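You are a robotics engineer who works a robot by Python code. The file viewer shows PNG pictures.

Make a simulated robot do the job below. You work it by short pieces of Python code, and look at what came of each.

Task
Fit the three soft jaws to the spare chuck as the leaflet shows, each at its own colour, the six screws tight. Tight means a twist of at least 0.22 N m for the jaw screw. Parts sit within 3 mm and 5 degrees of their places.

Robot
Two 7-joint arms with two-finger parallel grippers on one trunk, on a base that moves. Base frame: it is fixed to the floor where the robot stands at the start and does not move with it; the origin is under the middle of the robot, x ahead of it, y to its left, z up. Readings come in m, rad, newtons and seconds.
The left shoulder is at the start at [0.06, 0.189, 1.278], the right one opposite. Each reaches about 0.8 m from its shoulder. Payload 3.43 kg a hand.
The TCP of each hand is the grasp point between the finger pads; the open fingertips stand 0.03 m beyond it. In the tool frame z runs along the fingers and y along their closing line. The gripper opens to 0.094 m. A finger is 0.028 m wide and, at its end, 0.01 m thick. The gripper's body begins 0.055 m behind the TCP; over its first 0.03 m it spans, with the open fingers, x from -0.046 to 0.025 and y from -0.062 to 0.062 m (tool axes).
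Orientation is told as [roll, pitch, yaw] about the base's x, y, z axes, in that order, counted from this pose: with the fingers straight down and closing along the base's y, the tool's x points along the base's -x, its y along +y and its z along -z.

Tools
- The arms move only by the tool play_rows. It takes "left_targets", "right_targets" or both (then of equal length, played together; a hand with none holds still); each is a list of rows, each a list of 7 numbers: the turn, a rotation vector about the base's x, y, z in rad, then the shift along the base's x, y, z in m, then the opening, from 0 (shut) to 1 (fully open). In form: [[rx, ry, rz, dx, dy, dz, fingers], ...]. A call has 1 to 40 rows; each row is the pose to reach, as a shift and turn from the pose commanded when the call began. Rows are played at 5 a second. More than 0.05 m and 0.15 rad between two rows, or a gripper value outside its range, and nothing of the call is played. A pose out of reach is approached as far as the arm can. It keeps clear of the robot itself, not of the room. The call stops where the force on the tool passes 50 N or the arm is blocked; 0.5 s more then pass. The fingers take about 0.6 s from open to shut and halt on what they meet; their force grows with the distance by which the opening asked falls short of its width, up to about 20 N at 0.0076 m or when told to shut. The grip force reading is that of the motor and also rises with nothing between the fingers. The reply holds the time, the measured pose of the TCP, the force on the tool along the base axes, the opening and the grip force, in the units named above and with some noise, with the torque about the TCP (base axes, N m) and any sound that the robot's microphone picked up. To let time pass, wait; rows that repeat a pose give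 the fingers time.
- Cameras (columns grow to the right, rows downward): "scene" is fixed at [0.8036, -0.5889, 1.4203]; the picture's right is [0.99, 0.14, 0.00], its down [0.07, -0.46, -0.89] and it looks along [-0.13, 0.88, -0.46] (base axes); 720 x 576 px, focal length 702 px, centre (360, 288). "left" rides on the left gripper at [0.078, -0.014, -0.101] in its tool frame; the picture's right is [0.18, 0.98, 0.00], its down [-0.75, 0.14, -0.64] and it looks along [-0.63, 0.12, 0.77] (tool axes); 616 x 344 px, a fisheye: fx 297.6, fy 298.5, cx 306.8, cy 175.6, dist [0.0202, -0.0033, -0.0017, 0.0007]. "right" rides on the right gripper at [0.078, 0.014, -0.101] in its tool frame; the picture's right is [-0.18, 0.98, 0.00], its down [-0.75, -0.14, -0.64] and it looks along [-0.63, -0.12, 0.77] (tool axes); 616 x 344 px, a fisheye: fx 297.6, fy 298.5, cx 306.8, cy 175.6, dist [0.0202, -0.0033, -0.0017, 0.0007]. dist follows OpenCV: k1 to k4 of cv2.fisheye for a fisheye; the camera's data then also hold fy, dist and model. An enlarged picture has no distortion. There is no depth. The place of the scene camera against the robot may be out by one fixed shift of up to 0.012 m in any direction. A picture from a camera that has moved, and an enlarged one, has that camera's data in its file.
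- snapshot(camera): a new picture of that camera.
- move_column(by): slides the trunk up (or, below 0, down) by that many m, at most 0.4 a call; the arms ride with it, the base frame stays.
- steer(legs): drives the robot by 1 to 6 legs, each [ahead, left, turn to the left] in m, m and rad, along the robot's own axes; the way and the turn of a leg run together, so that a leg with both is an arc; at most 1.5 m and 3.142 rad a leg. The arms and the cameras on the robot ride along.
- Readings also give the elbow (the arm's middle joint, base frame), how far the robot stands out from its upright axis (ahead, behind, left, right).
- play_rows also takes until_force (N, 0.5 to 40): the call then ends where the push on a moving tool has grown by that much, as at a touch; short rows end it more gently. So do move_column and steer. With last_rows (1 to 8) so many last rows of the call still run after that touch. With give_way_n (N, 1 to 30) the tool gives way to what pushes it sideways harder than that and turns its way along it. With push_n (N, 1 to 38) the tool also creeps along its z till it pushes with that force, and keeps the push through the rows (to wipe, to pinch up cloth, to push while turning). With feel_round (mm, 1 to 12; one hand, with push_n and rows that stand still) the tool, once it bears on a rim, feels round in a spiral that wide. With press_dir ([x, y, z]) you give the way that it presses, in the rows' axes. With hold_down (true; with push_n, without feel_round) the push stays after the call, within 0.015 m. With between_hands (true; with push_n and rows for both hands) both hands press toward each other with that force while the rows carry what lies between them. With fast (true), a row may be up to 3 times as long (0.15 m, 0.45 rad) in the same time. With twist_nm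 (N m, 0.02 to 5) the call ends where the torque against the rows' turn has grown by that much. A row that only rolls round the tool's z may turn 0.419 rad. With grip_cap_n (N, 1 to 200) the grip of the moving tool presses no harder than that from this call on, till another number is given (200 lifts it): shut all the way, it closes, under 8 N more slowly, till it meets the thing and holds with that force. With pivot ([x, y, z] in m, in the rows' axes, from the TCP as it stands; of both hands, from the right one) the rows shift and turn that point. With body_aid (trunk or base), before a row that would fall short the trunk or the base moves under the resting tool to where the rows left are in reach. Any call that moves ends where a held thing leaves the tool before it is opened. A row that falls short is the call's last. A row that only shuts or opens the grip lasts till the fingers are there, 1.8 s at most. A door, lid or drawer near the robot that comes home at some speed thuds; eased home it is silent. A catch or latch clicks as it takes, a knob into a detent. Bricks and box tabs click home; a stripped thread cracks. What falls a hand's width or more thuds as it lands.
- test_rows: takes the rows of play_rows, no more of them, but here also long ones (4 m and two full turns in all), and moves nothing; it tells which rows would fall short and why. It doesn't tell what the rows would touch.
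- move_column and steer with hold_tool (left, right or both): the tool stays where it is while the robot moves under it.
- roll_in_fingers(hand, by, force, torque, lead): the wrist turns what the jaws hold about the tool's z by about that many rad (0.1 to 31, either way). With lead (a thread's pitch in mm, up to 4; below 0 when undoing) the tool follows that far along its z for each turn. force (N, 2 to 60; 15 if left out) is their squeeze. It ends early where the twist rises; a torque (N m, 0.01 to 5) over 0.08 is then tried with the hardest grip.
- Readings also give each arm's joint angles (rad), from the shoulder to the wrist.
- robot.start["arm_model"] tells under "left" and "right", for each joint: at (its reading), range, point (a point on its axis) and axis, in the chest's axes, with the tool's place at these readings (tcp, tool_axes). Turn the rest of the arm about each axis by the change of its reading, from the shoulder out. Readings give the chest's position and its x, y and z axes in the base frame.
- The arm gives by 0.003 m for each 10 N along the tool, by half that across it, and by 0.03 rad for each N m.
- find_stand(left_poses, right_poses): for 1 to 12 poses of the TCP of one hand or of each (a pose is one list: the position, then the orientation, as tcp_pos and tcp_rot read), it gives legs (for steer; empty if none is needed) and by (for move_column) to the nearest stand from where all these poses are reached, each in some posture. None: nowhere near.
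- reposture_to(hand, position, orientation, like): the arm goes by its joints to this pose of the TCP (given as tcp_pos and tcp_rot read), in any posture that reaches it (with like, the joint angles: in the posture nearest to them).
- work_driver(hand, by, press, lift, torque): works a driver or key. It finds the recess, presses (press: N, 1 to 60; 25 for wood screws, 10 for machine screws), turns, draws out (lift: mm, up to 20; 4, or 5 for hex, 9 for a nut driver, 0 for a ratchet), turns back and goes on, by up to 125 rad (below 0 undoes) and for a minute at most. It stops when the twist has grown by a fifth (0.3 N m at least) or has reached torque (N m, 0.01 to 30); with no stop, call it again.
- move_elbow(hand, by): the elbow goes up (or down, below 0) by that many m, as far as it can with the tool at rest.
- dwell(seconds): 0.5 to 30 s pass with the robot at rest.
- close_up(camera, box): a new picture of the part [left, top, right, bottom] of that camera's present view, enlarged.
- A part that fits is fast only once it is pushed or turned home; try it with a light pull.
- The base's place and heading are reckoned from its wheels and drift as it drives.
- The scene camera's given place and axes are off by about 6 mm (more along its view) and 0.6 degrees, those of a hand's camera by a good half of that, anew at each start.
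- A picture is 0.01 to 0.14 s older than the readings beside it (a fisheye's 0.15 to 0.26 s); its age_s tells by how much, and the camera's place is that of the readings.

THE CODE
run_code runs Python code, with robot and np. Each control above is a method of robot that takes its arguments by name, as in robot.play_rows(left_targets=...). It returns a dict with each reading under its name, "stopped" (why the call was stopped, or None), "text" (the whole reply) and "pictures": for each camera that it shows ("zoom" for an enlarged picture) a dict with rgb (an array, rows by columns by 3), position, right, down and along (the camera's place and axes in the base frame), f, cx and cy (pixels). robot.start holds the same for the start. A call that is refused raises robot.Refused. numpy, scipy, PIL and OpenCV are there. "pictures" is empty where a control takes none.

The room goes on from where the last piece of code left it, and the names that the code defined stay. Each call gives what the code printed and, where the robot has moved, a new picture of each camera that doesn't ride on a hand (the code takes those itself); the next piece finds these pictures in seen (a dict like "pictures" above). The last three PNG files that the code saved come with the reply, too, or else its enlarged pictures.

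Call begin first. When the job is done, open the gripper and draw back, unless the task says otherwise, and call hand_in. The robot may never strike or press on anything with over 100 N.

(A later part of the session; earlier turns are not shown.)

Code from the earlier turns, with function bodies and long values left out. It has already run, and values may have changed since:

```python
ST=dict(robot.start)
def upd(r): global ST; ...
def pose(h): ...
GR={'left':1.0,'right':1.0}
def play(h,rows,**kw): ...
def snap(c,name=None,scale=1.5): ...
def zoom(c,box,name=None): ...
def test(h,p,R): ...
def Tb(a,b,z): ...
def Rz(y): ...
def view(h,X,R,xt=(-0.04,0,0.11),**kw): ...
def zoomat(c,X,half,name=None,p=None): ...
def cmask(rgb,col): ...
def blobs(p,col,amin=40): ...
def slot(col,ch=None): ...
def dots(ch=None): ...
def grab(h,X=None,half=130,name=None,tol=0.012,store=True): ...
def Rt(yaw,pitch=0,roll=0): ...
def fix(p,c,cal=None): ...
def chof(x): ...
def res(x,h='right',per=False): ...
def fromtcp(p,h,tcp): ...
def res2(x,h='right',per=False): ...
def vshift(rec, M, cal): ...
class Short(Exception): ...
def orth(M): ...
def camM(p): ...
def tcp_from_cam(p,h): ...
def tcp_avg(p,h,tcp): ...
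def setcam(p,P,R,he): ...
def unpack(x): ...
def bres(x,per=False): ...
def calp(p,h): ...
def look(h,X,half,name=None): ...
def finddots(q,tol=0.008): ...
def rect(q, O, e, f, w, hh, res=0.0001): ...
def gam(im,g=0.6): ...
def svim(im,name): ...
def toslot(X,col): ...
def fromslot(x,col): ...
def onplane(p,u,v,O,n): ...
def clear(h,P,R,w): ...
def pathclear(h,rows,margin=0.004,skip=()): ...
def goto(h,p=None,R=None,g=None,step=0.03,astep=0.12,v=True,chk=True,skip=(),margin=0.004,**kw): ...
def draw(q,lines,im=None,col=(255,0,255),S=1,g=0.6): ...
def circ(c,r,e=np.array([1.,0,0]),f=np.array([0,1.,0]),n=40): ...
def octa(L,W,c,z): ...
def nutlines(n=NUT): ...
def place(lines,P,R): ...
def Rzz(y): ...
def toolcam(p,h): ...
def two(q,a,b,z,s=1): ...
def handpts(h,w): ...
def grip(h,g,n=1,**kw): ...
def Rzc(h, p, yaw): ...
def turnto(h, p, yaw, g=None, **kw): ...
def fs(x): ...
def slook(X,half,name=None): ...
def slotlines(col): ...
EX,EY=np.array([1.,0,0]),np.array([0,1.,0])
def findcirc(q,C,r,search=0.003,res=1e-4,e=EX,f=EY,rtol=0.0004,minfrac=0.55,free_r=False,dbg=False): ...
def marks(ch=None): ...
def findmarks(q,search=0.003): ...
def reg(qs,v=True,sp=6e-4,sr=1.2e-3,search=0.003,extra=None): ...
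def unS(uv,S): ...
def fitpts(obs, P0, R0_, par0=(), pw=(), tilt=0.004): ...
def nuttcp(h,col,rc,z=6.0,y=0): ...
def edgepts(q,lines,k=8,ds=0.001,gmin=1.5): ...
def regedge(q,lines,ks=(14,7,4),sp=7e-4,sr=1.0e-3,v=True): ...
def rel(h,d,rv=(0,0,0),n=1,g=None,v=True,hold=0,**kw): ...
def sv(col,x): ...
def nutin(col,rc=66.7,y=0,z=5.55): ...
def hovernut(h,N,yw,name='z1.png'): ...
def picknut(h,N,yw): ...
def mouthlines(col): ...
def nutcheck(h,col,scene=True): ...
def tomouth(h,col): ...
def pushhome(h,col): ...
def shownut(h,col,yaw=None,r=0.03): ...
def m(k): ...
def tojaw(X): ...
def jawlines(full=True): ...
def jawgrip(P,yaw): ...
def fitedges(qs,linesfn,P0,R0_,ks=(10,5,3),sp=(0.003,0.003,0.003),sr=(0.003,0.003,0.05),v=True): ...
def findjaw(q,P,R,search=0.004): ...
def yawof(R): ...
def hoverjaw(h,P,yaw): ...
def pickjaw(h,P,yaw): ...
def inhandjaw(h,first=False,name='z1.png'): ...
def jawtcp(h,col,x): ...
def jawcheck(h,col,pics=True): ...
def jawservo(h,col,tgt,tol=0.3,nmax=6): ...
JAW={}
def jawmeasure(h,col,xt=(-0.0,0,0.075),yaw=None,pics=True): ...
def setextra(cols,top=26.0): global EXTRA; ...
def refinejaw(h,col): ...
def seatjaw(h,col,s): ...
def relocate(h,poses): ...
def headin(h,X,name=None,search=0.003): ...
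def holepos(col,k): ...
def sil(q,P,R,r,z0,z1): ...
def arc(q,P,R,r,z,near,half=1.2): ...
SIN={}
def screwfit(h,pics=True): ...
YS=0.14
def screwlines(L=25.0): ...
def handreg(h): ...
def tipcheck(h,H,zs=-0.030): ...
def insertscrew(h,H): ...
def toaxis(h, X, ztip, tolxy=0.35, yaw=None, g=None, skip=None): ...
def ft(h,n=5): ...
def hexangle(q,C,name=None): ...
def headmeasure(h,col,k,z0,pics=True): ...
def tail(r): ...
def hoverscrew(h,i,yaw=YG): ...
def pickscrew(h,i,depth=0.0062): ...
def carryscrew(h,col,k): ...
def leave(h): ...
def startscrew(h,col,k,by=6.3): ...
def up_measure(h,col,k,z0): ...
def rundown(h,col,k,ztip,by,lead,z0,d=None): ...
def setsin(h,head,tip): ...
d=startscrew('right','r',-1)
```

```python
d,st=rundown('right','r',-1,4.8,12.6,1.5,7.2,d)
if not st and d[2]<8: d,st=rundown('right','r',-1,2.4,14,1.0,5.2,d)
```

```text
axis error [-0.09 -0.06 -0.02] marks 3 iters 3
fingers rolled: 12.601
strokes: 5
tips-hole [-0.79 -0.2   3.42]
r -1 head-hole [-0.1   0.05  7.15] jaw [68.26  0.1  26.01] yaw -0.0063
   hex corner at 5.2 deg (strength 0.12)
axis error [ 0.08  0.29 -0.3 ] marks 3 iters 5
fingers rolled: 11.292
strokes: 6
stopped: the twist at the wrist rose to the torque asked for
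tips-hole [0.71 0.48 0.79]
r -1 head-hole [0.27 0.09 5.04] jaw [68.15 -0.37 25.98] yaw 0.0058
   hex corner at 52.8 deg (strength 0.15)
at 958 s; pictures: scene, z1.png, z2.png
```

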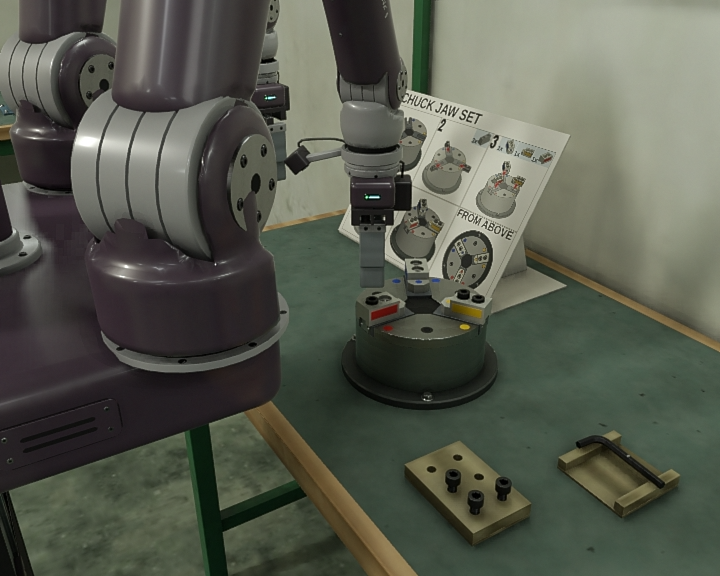

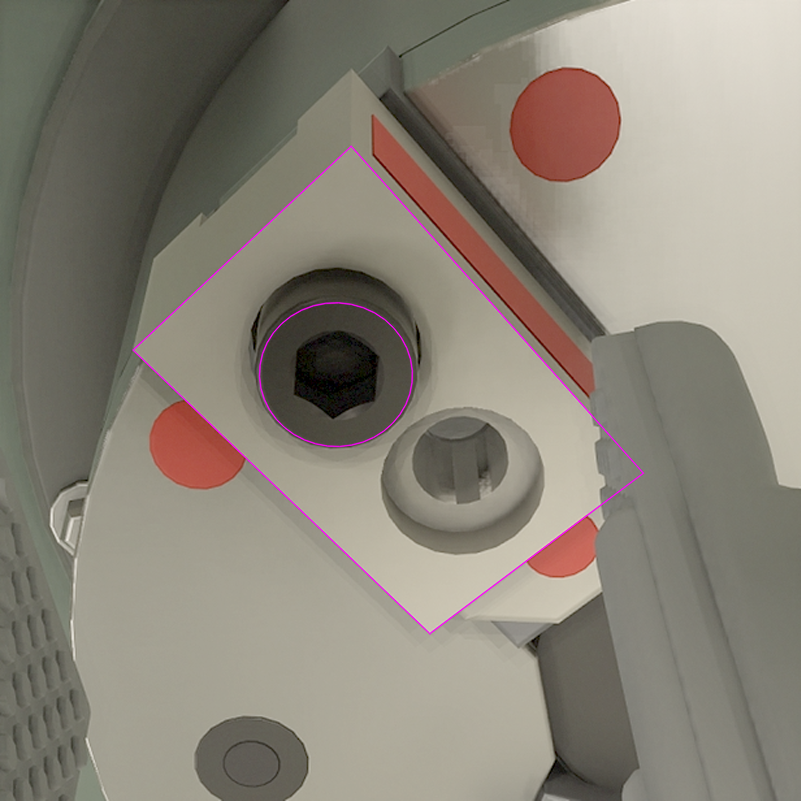

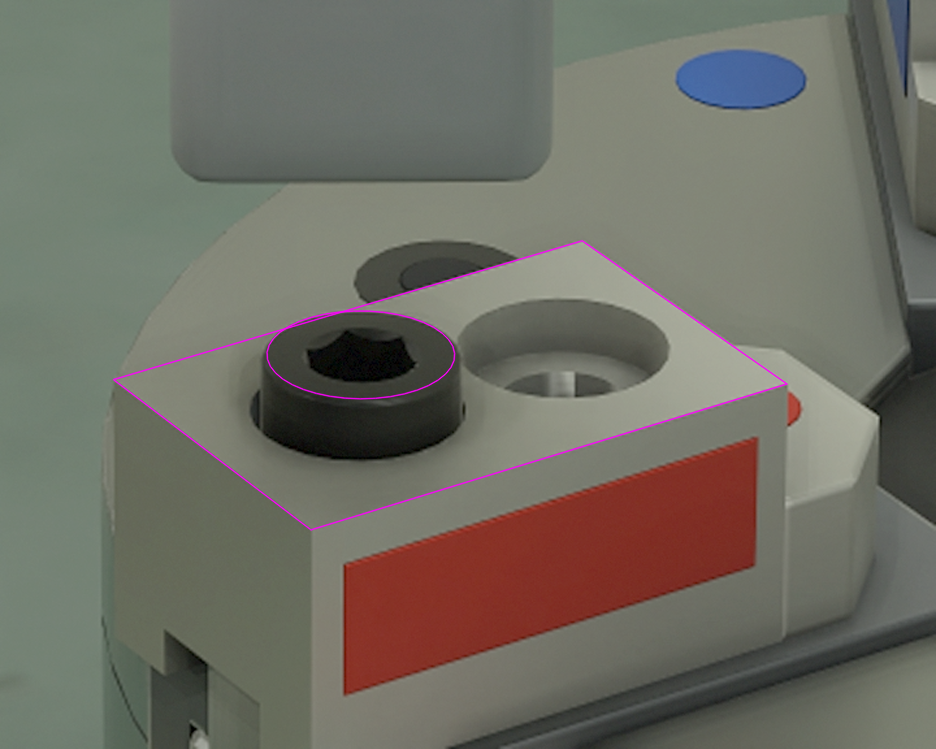

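```python
def nudge(h,col,F=10):
    e,f,t=slot(col); r0=JAW[col][0][0]; yaw=t+np.pi if col=='r' else t
    turnto(h,fromslot((r0+24+14+8,0,85),col),yaw,g=0.02,v=False)
    goto(h,fromslot((r0+24+14+8,0,38),col),Rz(yaw),step=0.01,until_force=5,skip=[f'jaw{col}2'])
    rel(h,sv(col,(-8-(r0-66.6)-2.5,0,0)),n=14,until_force=F); print(toslot(pose(h)[0],col))
    rel(h,sv(col,(8,0,0)),n=2,v=False); rel(h,[0,0,0.04],n=3,v=False)
def over(h,col,k,z0):
    H=holepos(col,k); turnto(h,H+[0,0,0.072],YS,g=0.5,v=False); upd(robot.dwell(seconds=0.5)); return headmeasure(h,col,k,z0)
nudge('right','r',10); d=over('right','r',-1,5)
```

```text
right t 961.9 p [0.6658 0.1585 1.013 ] rpy [-0.001  0.003  0.697] F [0.4, -0.2, -0.6] T [0.01, -0.01, 0.01] w 0.0019 gf 0.0 stop: None
right t 965.3 p [0.672  0.1638 1.0115] rpy [0.001 0.004 0.697] F [-3.1, -1.8, -0.1] T [-0.01, 0.06, 0.01] w 0.0021 gf 0.8 stop: stopped in row 14 (right hand): the force on the tool changed by as much as was asked; the commanded pose now lies on the row's line, as far along as the tool got
[104.7226   1.4911  38.9943]
r -1 head-hole [0.27 0.07 5.05] jaw [68.11 -0.41 25.96] yaw 0.0066
   hex corner at 53.3 deg (strength 0.15)
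at 969 s; pictures: scene, z1.png, z2.png
```

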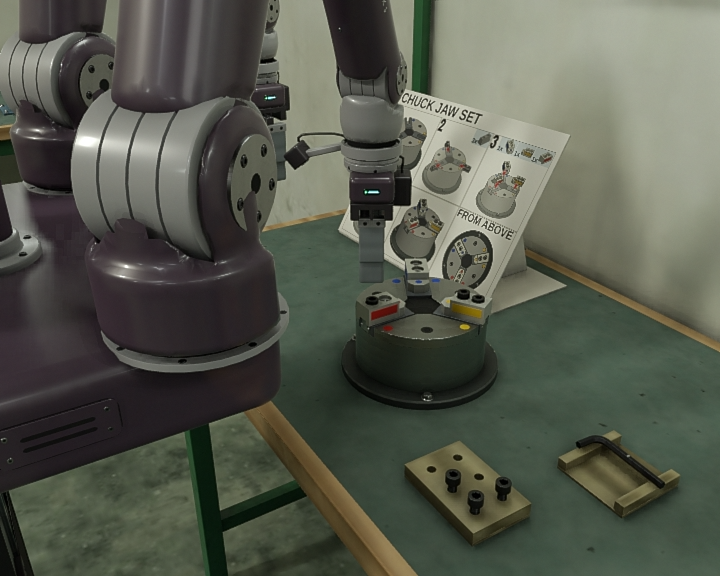

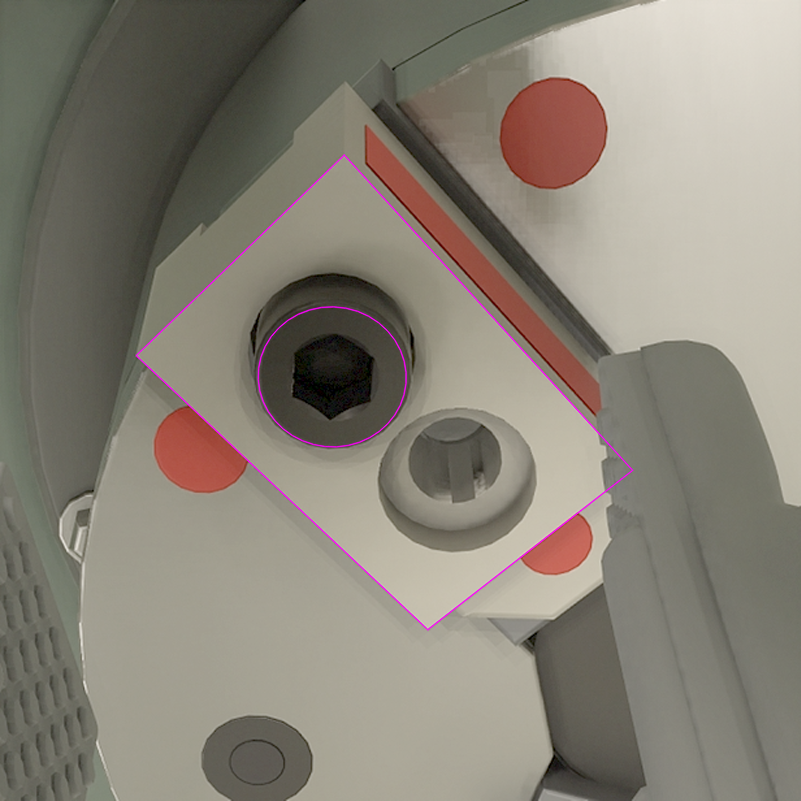

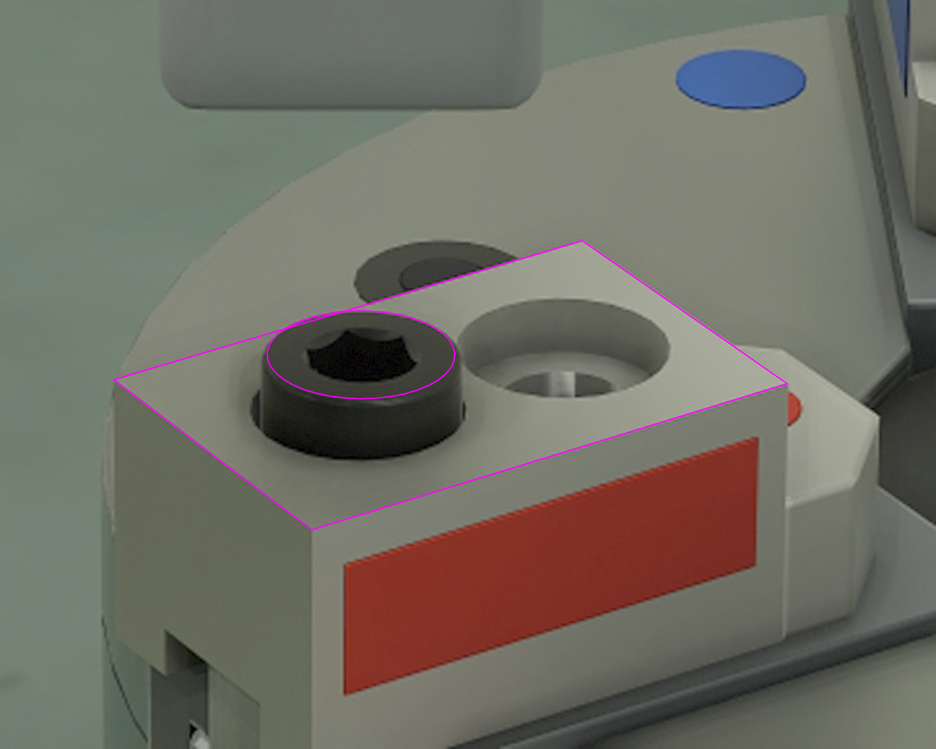

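```python
H=holepos('r',-1)
toaxis('right',H+d*np.array([1,1,0])/1000,H[2]+0.0006,g=0.27,yaw=YS)
grip('right',0.0,3)
rel('right',[0,0,0.0002],[0,0,1.4],n=10,hold=1); tipcheck('right',H)
rel('right',sv('r',(-1.8,0.2,0)),n=4,hold=2); tipcheck('right',H)
grip('right',0.27)
d=up_measure('right','r',-1,5.2)
```

```text
axis error [0.02 0.19 0.22] marks 4 iters 2
right t 974.6 p [0.6906 0.1823 1.029 ] rpy [0.002 0.002 0.141] F [-1.7, -0.1, 0.2] T [0.01, -0.01, 0.0] w 0.0145 gf 19.7 stop: None
right t 976.9 p [0.6912 0.1816 1.0271] rpy [0.003 0.    1.542] F [1.2, -0.8, 0.8] T [-0.02, -0.08, 0.0] w 0.0136 gf 19.8 stop: None
marks 3 tip-hole [ -0.14  -0.11 -28.37] axis-hole [-0.2  -1.34  5.82] F [1.2, -0.8, 0.8] tilt [-0.0056 -0.0015]
right t 978.6 p [0.6927 0.1837 1.0294] rpy [0.001 0.001 1.54 ] F [0.2, -1.2, 0.0] T [-0.03, 0.01, 0.0] w 0.0136 gf 19.9 stop: None
marks 3 tip-hole [  1.29   2.28 -29.08] axis-hole [1.15 1.04 5.12] F [0.2, -1.2, 0.0] tilt [-0.0028 -0.0014]
right t 979.4 p [0.6917 0.1834 1.0296] rpy [ 0.006 -0.006  1.539] F [-0.3, 0.2, -0.9] T [0.03, 0.0, 0.01] w 0.0254 gf 0.1 stop: None
r -1 head-hole [0.6  0.35 5.13] jaw [67.64 -0.3  25.99] yaw -0.006
   hex corner at 28.4 deg (strength 0.13)
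at 985 s; pictures: scene, z1.png, z2.png
```

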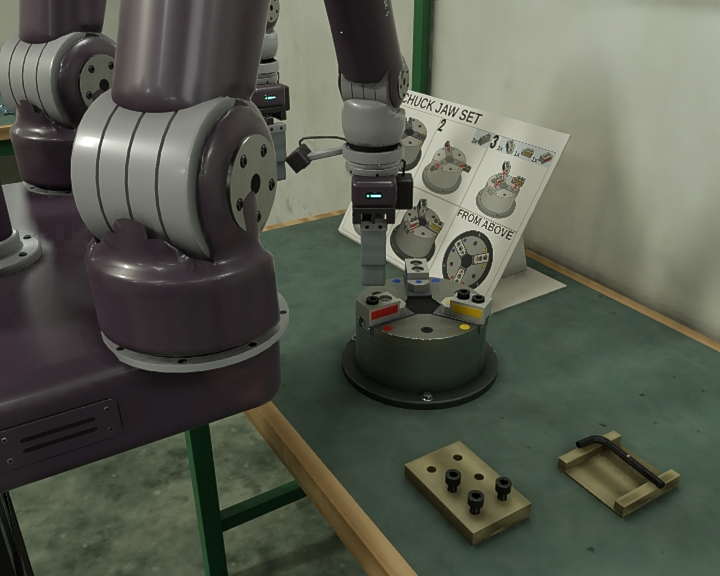

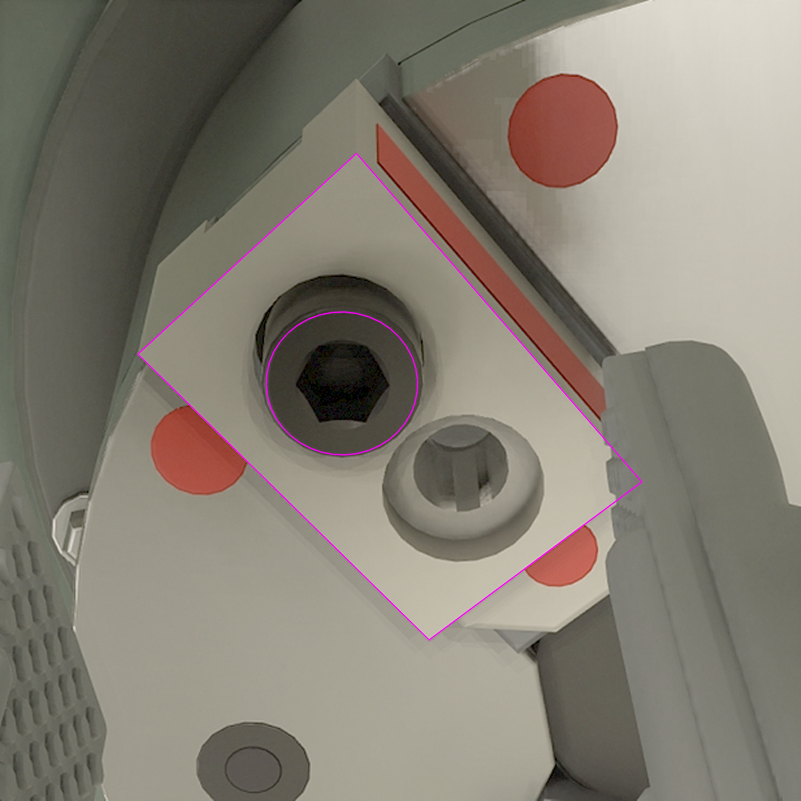

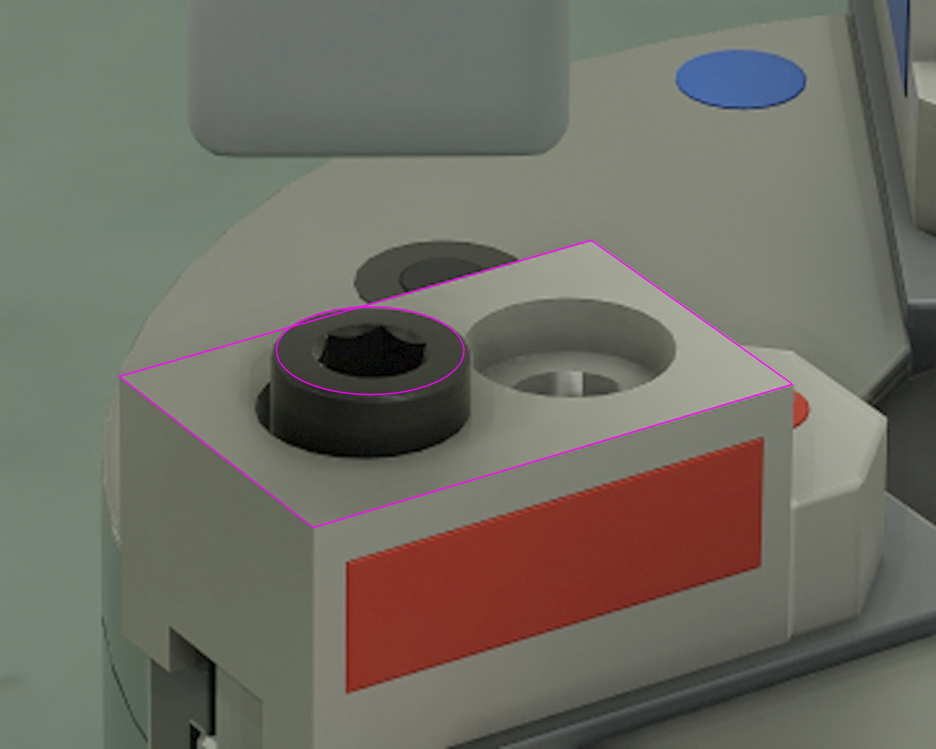

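```python
def jawscene(col):
    sn=slook(fromslot(JAW[col][0],col),24)
    Pj,Rj=fitedges([sn],lambda i:jawlines(False)[:1],fromslot(JAW[col][0],col),JAW[col][1],ks=(10,5,3),sp=(0.002,0.002,0.00005),sr=(0.001,0.001,0.02),v=False)
    return toslot(Pj,col)
def nudge2(h,col,target=67.15):
    e,f,t=slot(col); r0=JAW[col][0][0]; yaw=t+np.pi if col=='r' else t
    turnto(h,fromslot((r0+24+14+8,0,85),col),yaw,g=0.02,v=False)
    goto(h,fromslot((r0+24+14+4,0,38),col),Rz(yaw),step=0.01,until_force=5,skip=[f'jaw{col}2'],v=False)
    for i in range(22):
        rel(h,sv(col,(-0.4,0,0)),hold=1,v=False); s=jawscene(col); print(np.round(s,2),np.round(toslot(pose(h)[0],col)[0],1),ST[h+'_wrist_force'])
        if s[0]<target or np.linalg.norm(ST[h+'_wrist_force'])>8: break
    rel(h,sv(col,(8,0,0)),n=2,v=False); rel(h,[0,0,0.04],n=3,v=False)
nudge2('right','r',67.25); d=over('right','r',-1,5)
```

```text
[67.57 -0.28 26.  ] 107.7 [-0.3, 0.2, 0.1]
[67.57 -0.28 26.  ] 108.5 [-0.6, -0.1, 0.0]
[67.58 -0.28 26.  ] 107.3 [-0.2, 0.5, -0.3]
[67.58 -0.28 26.  ] 105.4 [0.1, 0.5, -0.3]
[67.57 -0.28 26.  ] 105.4 [0.7, -0.9, -0.4]
[67.57 -0.28 25.99] 105.4 [0.9, -0.4, 0.0]
[67.57 -0.28 25.99] 105.8 [0.5, 0.3, 0.4]
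[67.15 -0.16 26.  ] 104.7 [-1.3, -0.1, -0.1]
r -1 head-hole [0.54 0.3  5.17] jaw [67.2  -0.19 25.99] yaw -0.0015
   hex corner at 28.1 deg (strength 0.14)
at 996 s; pictures: scene, z1.png, z2.png
```

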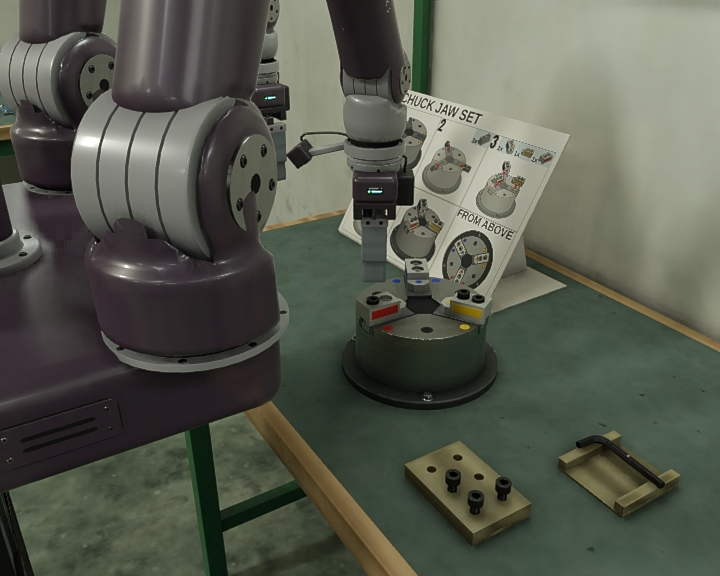

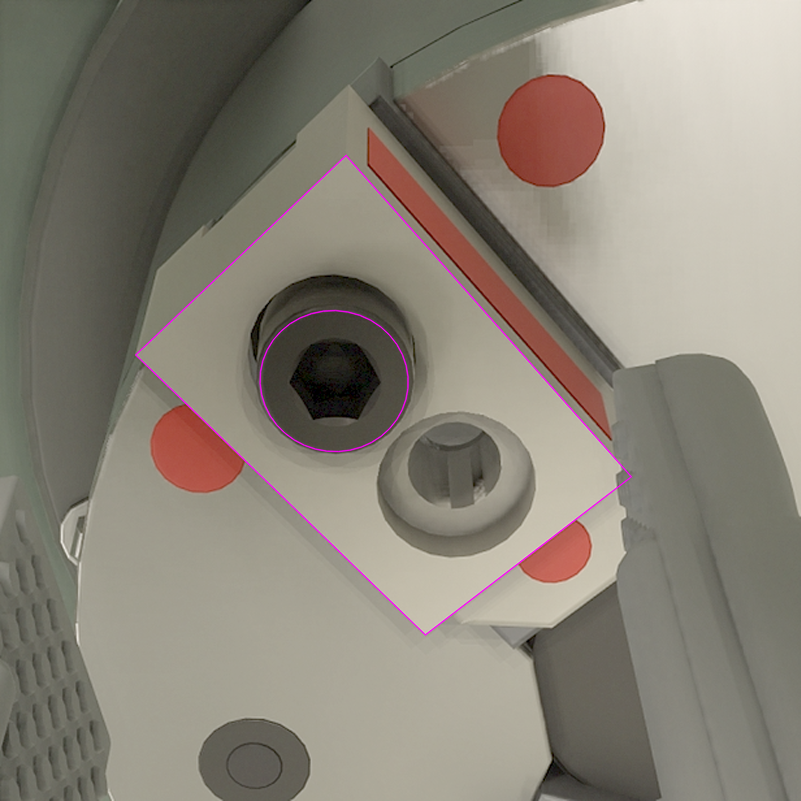

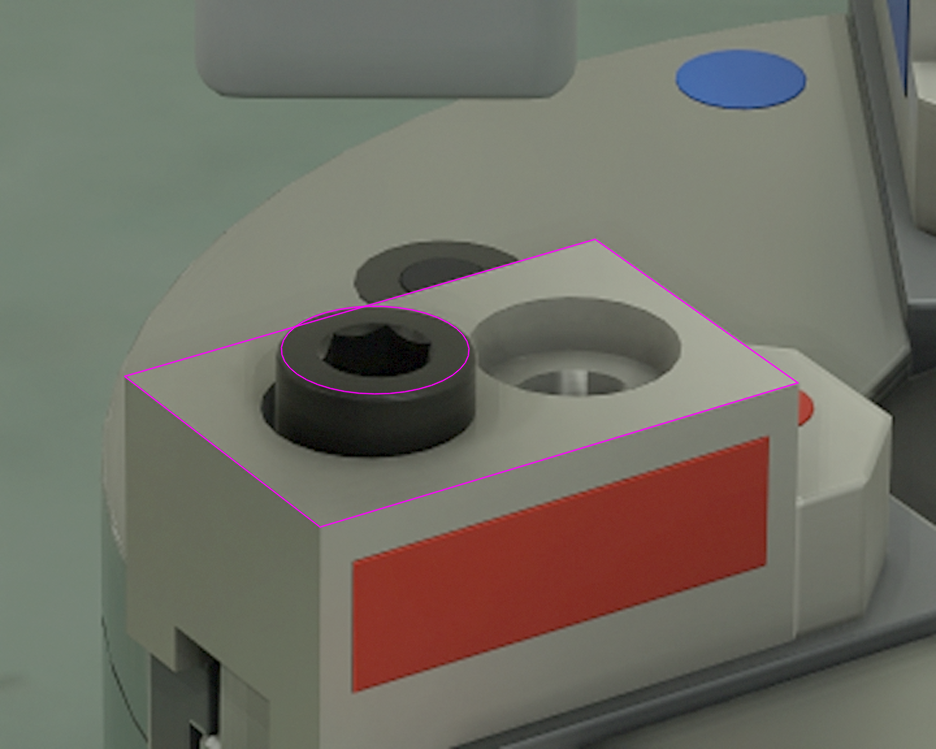

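```python
nudge2('right','r',66.9); d=over('right','r',-1,5)
d,st=rundown('right','r',-1,0.9,4,0.3,5.1,d*2)
```

```text
[67.12 -0.17 25.99] 109.3 [-0.4, -0.4, 0.9]
[67.12 -0.17 26.  ] 108.0 [0.1, 0.4, 0.4]
[67.13 -0.17 25.99] 108.0 [-0.2, 0.0, -0.3]
[67.13 -0.17 26.  ] 108.0 [-0.7, 0.3, -0.4]
[67.13 -0.17 26.  ] 106.5 [-0.3, 0.4, 0.1]
[67.13 -0.17 26.  ] 106.5 [0.0, 0.8, 0.4]
[67.13 -0.17 26.  ] 106.6 [-0.3, -0.3, 0.0]
[67.13 -0.17 25.99] 106.3 [-0.1, -0.9, -0.2]
[67.11 -0.17 25.99] 105.2 [0.2, -0.3, -0.4]
[67.11 -0.16 25.99] 105.0 [0.0, 0.0, 0.2]
[67.13 -0.16 25.99] 105.1 [-0.2, 0.4, -0.1]
[67.12 -0.17 25.99] 105.1 [0.2, -0.2, 0.7]
[67.12 -0.16 25.99] 105.2 [1.1, -0.5, -0.1]
[67.12 -0.16 25.99] 104.3 [-0.4, -0.1, 0.9]
[66.79 -0.23 25.99] 103.9 [-0.7, -0.7, -0.5]
r -1 head-hole [0.33 0.1  5.15] jaw [66.87 -0.24 26.  ] yaw -0.0042
   hex corner at 28.2 deg (strength 0.13)
axis error [-0.24  0.18  0.42] marks 3 iters 2
fingers rolled: 2.356
strokes: 3
stopped: the twist at the wrist rose to the torque asked for
tips-hole [ 0.28 -0.18  2.03]
r -1 head-hole [-0.18 -0.25  4.99] jaw [67.11 -0.12 25.98] yaw -0.0086
   hex corner at 35.9 deg (strength 0.10)
at 1042 s; pictures: scene, z1.png, z2.png
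```

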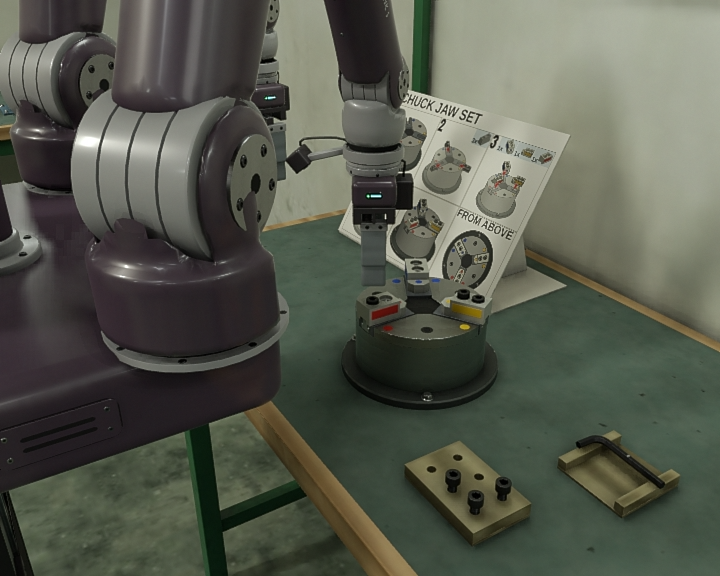

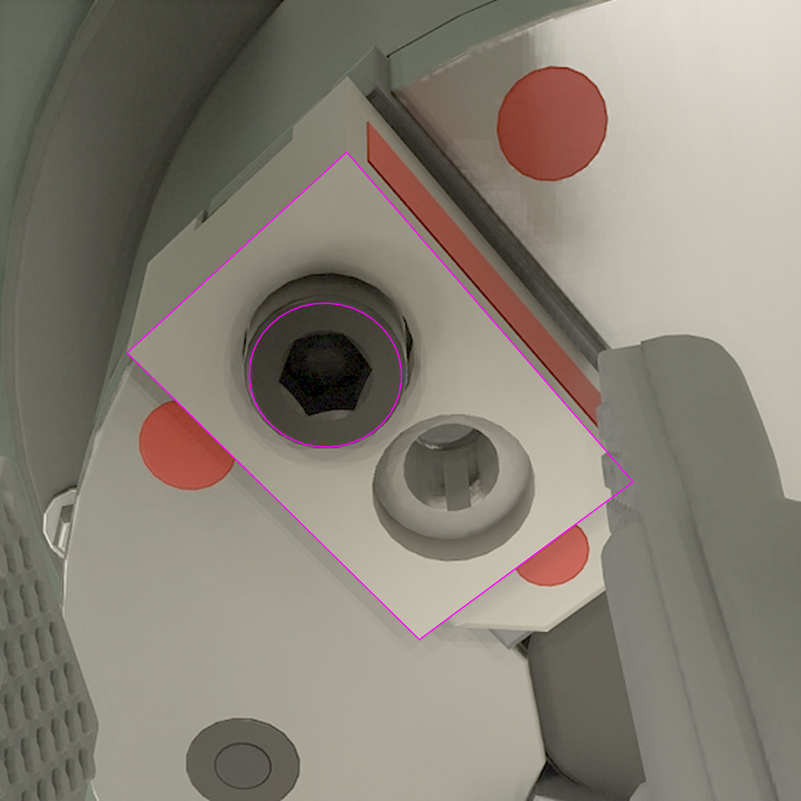

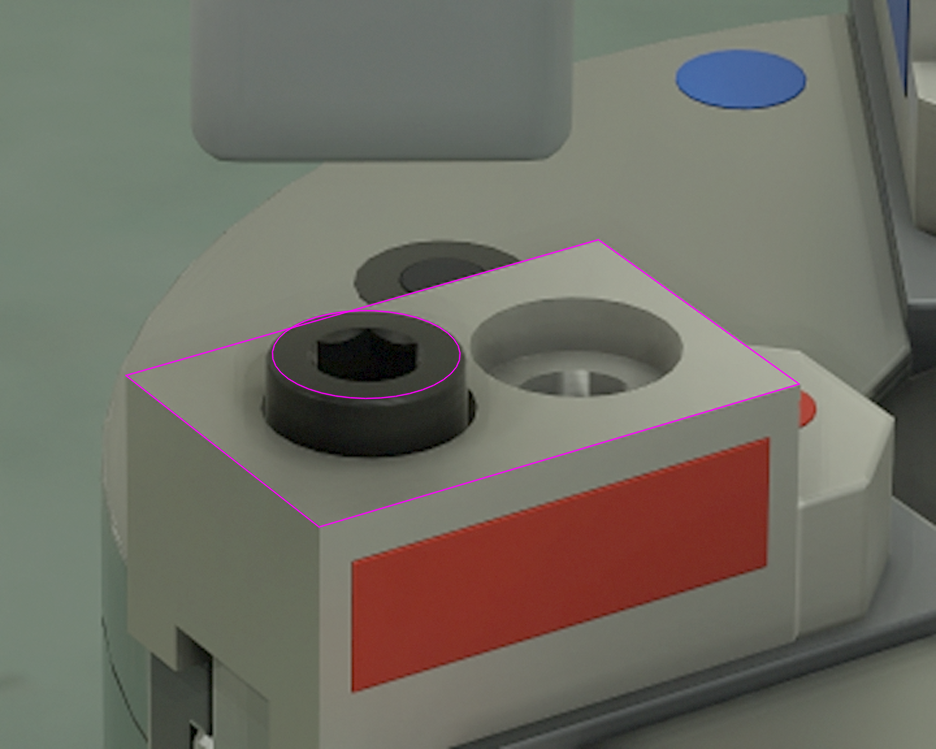

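```python
leave('right'); hoverscrew('right',2); pickscrew('right',2,0.0055); H=carryscrew('right','r',1)
```

```text
head in tool [ 1.15 -0.23 41.32] r 7.86 frac 0.71
head in tool [ 1.16 -2.43 24.12] r 8.03 frac 0.65
head in tool [-0.26 -1.04 24.95] r 7.88 frac 0.62
head in tool [-0.47  0.5  24.11] r 8.06 frac 0.68
head in tool [ 0.2  -0.26 24.95] r 7.85 frac 0.68
right t 1055.0 p [ 0.8037 -0.0291  0.9457] rpy [-0.002 -0.001 -0.875] F [0.1, 0.2, 0.1] T [-0.03, -0.04, -0.03] w 0.0158 gf 20.1 stop: None
right t 1058.0 p [ 0.8043 -0.0285  0.9967] rpy [-0.002 -0.002 -0.875] F [-0.4, -0.1, 0.1] T [0.01, 0.0, 0.01] w 0.0158 gf 19.6 stop: None
right t 1062.7 p [0.7061 0.1971 1.0676] rpy [ 0.    -0.001  0.136] F [0.1, 0.7, 0.2] T [-0.01, 0.01, 0.0] w 0.0158 gf 19.7 stop: None
reg [5, 0] [ 0.51 -0.47 -0.15  0.04 -0.26  0.34] res 0.49
fitedges 72 [-0.03 -0.05 -0.01  1.68 -2.02  0.  ] med px 0.28 inl 0.78
head in tool [ 0.07  0.02 25.45] tip [-0.71 -0.24 60.44]
tip-hole [-0.4249  0.1815  8.9412]
at 1063 s; pictures: scene, z1.png, z2.png
```

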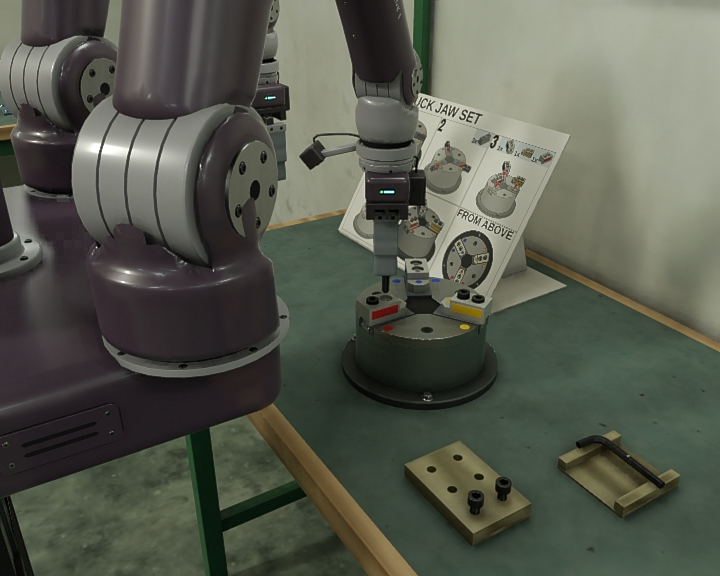

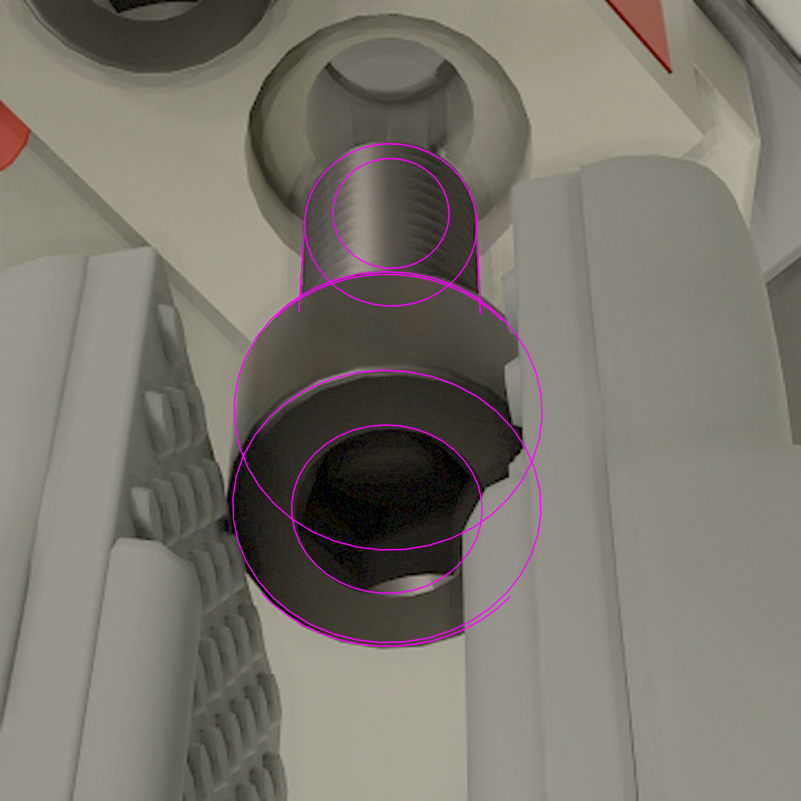

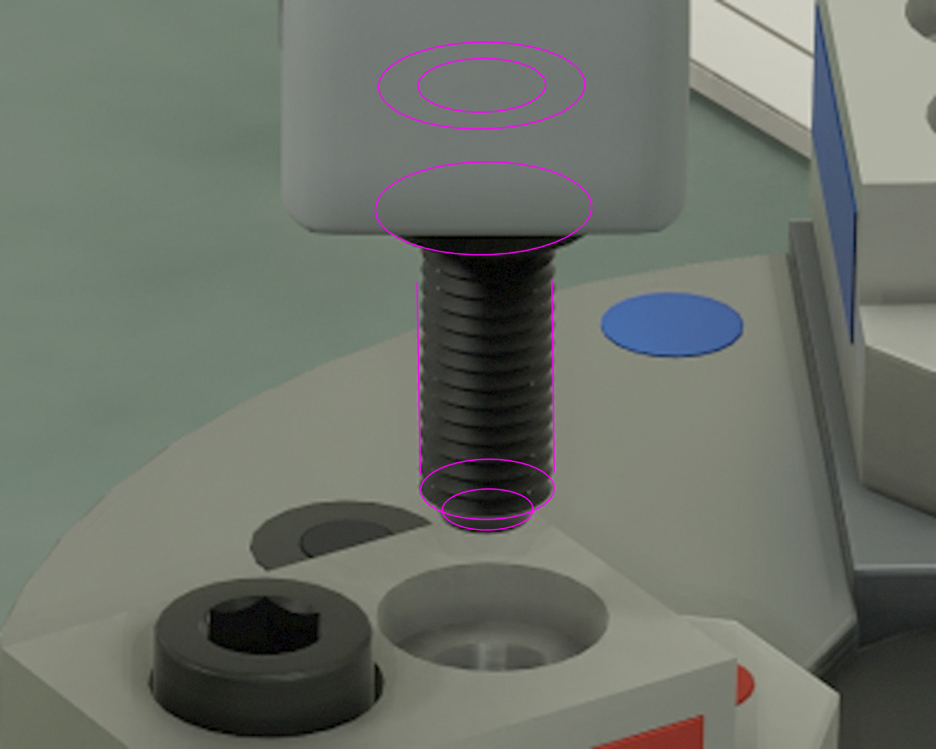

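```python
d=startscrew('right','r',1)
if d[2]<11.6: d,st=rundown('right','r',1,6.4,11,0.5,d[2]-2.5,d)
```

```text
marks 5 tip-hole [-0.42  0.18  8.93] axis-hole [-1.23  0.33 43.37] F [0.3, 0.5, 0.0] tilt [ 0.002  -0.0002]
marks 5 tip-hole [-1.12 -0.37 -0.21] axis-hole [-1.91 -0.24 34.23] F [-0.3, -0.5, -1.4] tilt [0.0013 0.0004]
marks 5 tip-hole [ 0.16  0.24 -0.07] axis-hole [-0.63  0.38 34.37] F [0.7, -0.7, 0.2] tilt [ 0.0017 -0.0001]
right t 1067.6 p [0.7071 0.1955 1.049 ] rpy [ 0.    -0.001  0.137] F [-0.6, 0.0, -0.2] T [0.02, 0.0, -0.03] w 0.0158 gf 19.8 stop: None
marks 4 tip-hole [ 0.3  -0.4  -9.43] axis-hole [-0.51 -0.27 25.02] F [-0.5, 1.2, -0.1] tilt [0.0019 0.0003]
right t 1071.3 p [0.7082 0.196  1.0366] rpy [-0.002  0.     0.136] F [-1.4, -2.1, 0.1] T [-0.06, 0.01, 0.0] w 0.0157 gf 20.3 stop: stopped in row 12 (right hand): the force on the tool changed by as much as was asked; the commanded pose now lies on the row's line, as far along as the tool got
marks 3 tip-hole [  0.45  -0.61 -22.39] axis-hole [-0.29 -0.42 12.05] F [-1.1, -2.4, 0.1] tilt [ 0.0001 -0.0016]
marks 3 tip-hole [  0.45  -0.62 -22.38] axis-hole [-0.3  -0.42 12.06] F [-1.1, -2.4, 0.1] tilt [ 0.0001 -0.0016]
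right t 1072.9 p [0.7082 0.196  1.0366] rpy [-0.002  0.     0.136] F [-1.0, -1.3, 2.2] T [-0.07, 0.04, 0.02] w 0.0157 gf 20.0 stop: None
marks 3 tip-hole [  0.52  -0.57 -22.44] axis-hole [-0.23 -0.38 12.  ] F [-1.0, -2.2, 1.7] tilt [ 0.0002 -0.0015]
right t 1074.3 p [0.7083 0.1961 1.0366] rpy [-0.002  0.     0.137] F [-3.0, -2.5, 4.6] T [-0.1, 0.06, 0.0] w 0.0157 gf 19.8 stop: None
marks 3 tip-hole [  0.53  -0.57 -22.48] axis-hole [-0.2  -0.38 11.96] F [-3.0, -2.5, 4.6] tilt [-0.0002 -0.0016]
fingers rolled: 6.301
strokes: 3
marks 4 tip-hole [  1.31  -0.64 -24.13] axis-hole [ 0.76 -0.31 10.31] F [0.2, -0.4, 0.1] tilt [-0.0052 -0.0053]
r 1 head-hole [ 0.1  -0.23 10.77] jaw [67.13 -0.13 25.97] yaw -0.0083
   hex corner at 5.8 deg (strength 0.12)
axis error [-0.17  0.28 -0.04] marks 4 iters 3
fingers rolled: 10.996
strokes: 5
tips-hole [-0.2   0.24  4.62]
r 1 head-hole [ 0.11 -0.2   8.17] jaw [67.12 -0.11 25.98] yaw -0.0078
   hex corner at 39.0 deg (strength 0.13)
at 1153 s; pictures: scene, z1.png, z2.png
```

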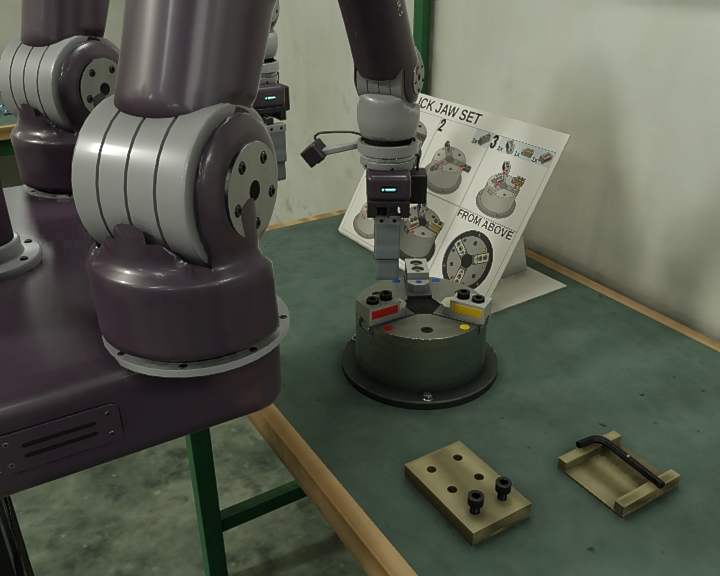

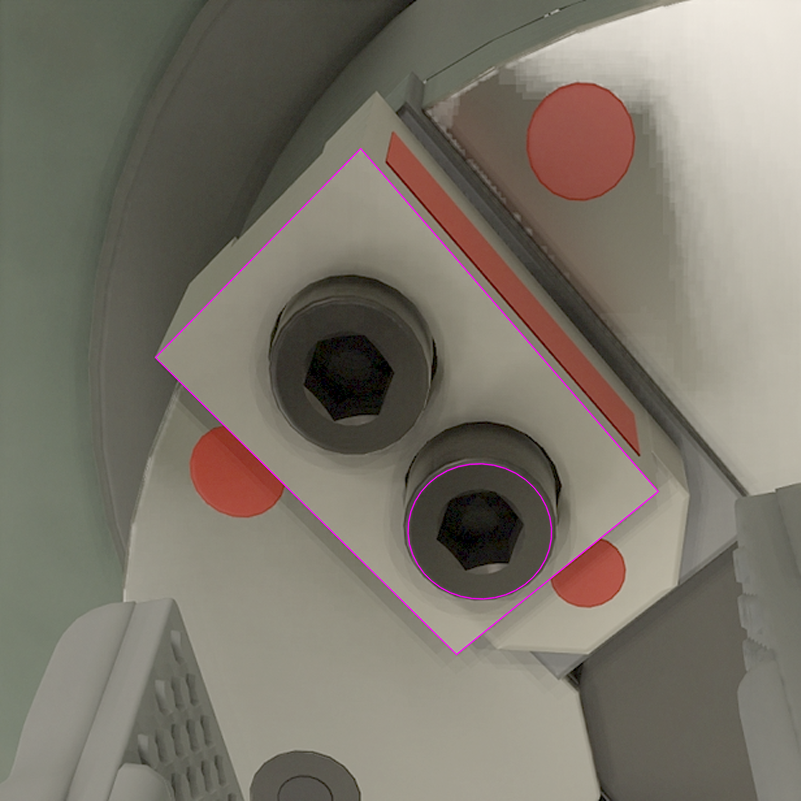

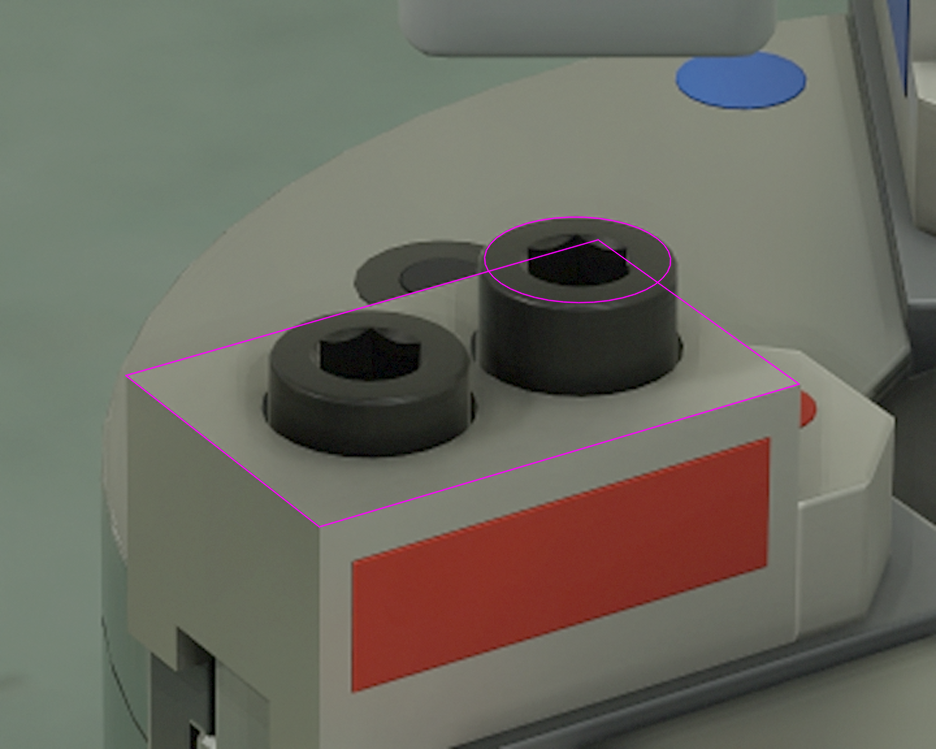

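```python
for dz in (0.03,0.07,0.09,0.13,0.16): print(dz,test('right',holepos('b',-1)+[0,0,dz],Rz(YS))[:200])
leave('right'); hoverscrew('right',5); pickscrew('right',5,0.0062); H=carryscrew('right','b',-1); print(ST['right_joint angles'],ST['chest position'])
```

```text
0.03 every row is in reach
0.07 every row is in reach
0.09 every row is in reach
0.13 every row is in reach
0.16 right hand would fall short: row 1 (row 1: joint 6 at its end (1 is at the shoulder); short by 0.016 m and 0.0 rad; the last pose is in reach with the trunk moved by 0.05 m; with body_aid the robot lo
head in tool [ 2.82  2.01 38.  ] r 8.02 frac 0.75
head in tool [-0.99 -0.9  24.48] r 8.06 frac 0.72
head in tool [-1.8  -0.64 24.83] r 7.98 frac 0.6
head in tool [ 1.58 -0.3  23.82] r 8.09 frac 0.76
head in tool [ 0.72  0.02 22.49] r 8.05 frac 0.72
head in tool [-0.66 -0.2  23.87] r 8.11 frac 0.71
head in tool [-0.61  0.23 24.16] r 8.1 frac 0.72
right t 1168.2 p [ 0.8545 -0.0333  0.9449] rpy [-0.005 -0.004 -0.873] F [-0.2, 0.8, 0.4] T [-0.02, 0.03, -0.01] w 0.0155 gf 20.2 stop: None
right t 1171.1 p [ 0.8561 -0.0342  0.9959] rpy [-0.005 -0.004 -0.873] F [0.3, -0.2, -0.4] T [0.02, 0.0, 0.01] w 0.0155 gf 20.0 stop: None
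right t 1177.0 p [0.7387 0.3061 1.066 ] rpy [-0.001  0.002  0.139] F [-0.1, 0.6, -0.2] T [0.0, 0.01, -0.03] w 0.0155 gf 20.1 stop: None
reg [5, 0] [ 0.42  0.46 -0.28  0.14  0.19 -0.78] res 0.55
fitedges 75 [-0.07 -0.    0.1   0.15 -2.91  0.  ] med px 0.24 inl 0.79
head in tool [-0.21  0.09 24.05] tip [-0.84 -0.16 59.04]
tip-hole [ 1.0268 -1.8582  7.7819]
[-0.635, 0.796, 0.346, 1.131, 0.002, 0.869, 1.176] [0.4482, -0.0696, 1.2732]
at 1178 s; pictures: scene, z1.png, z2.png
```

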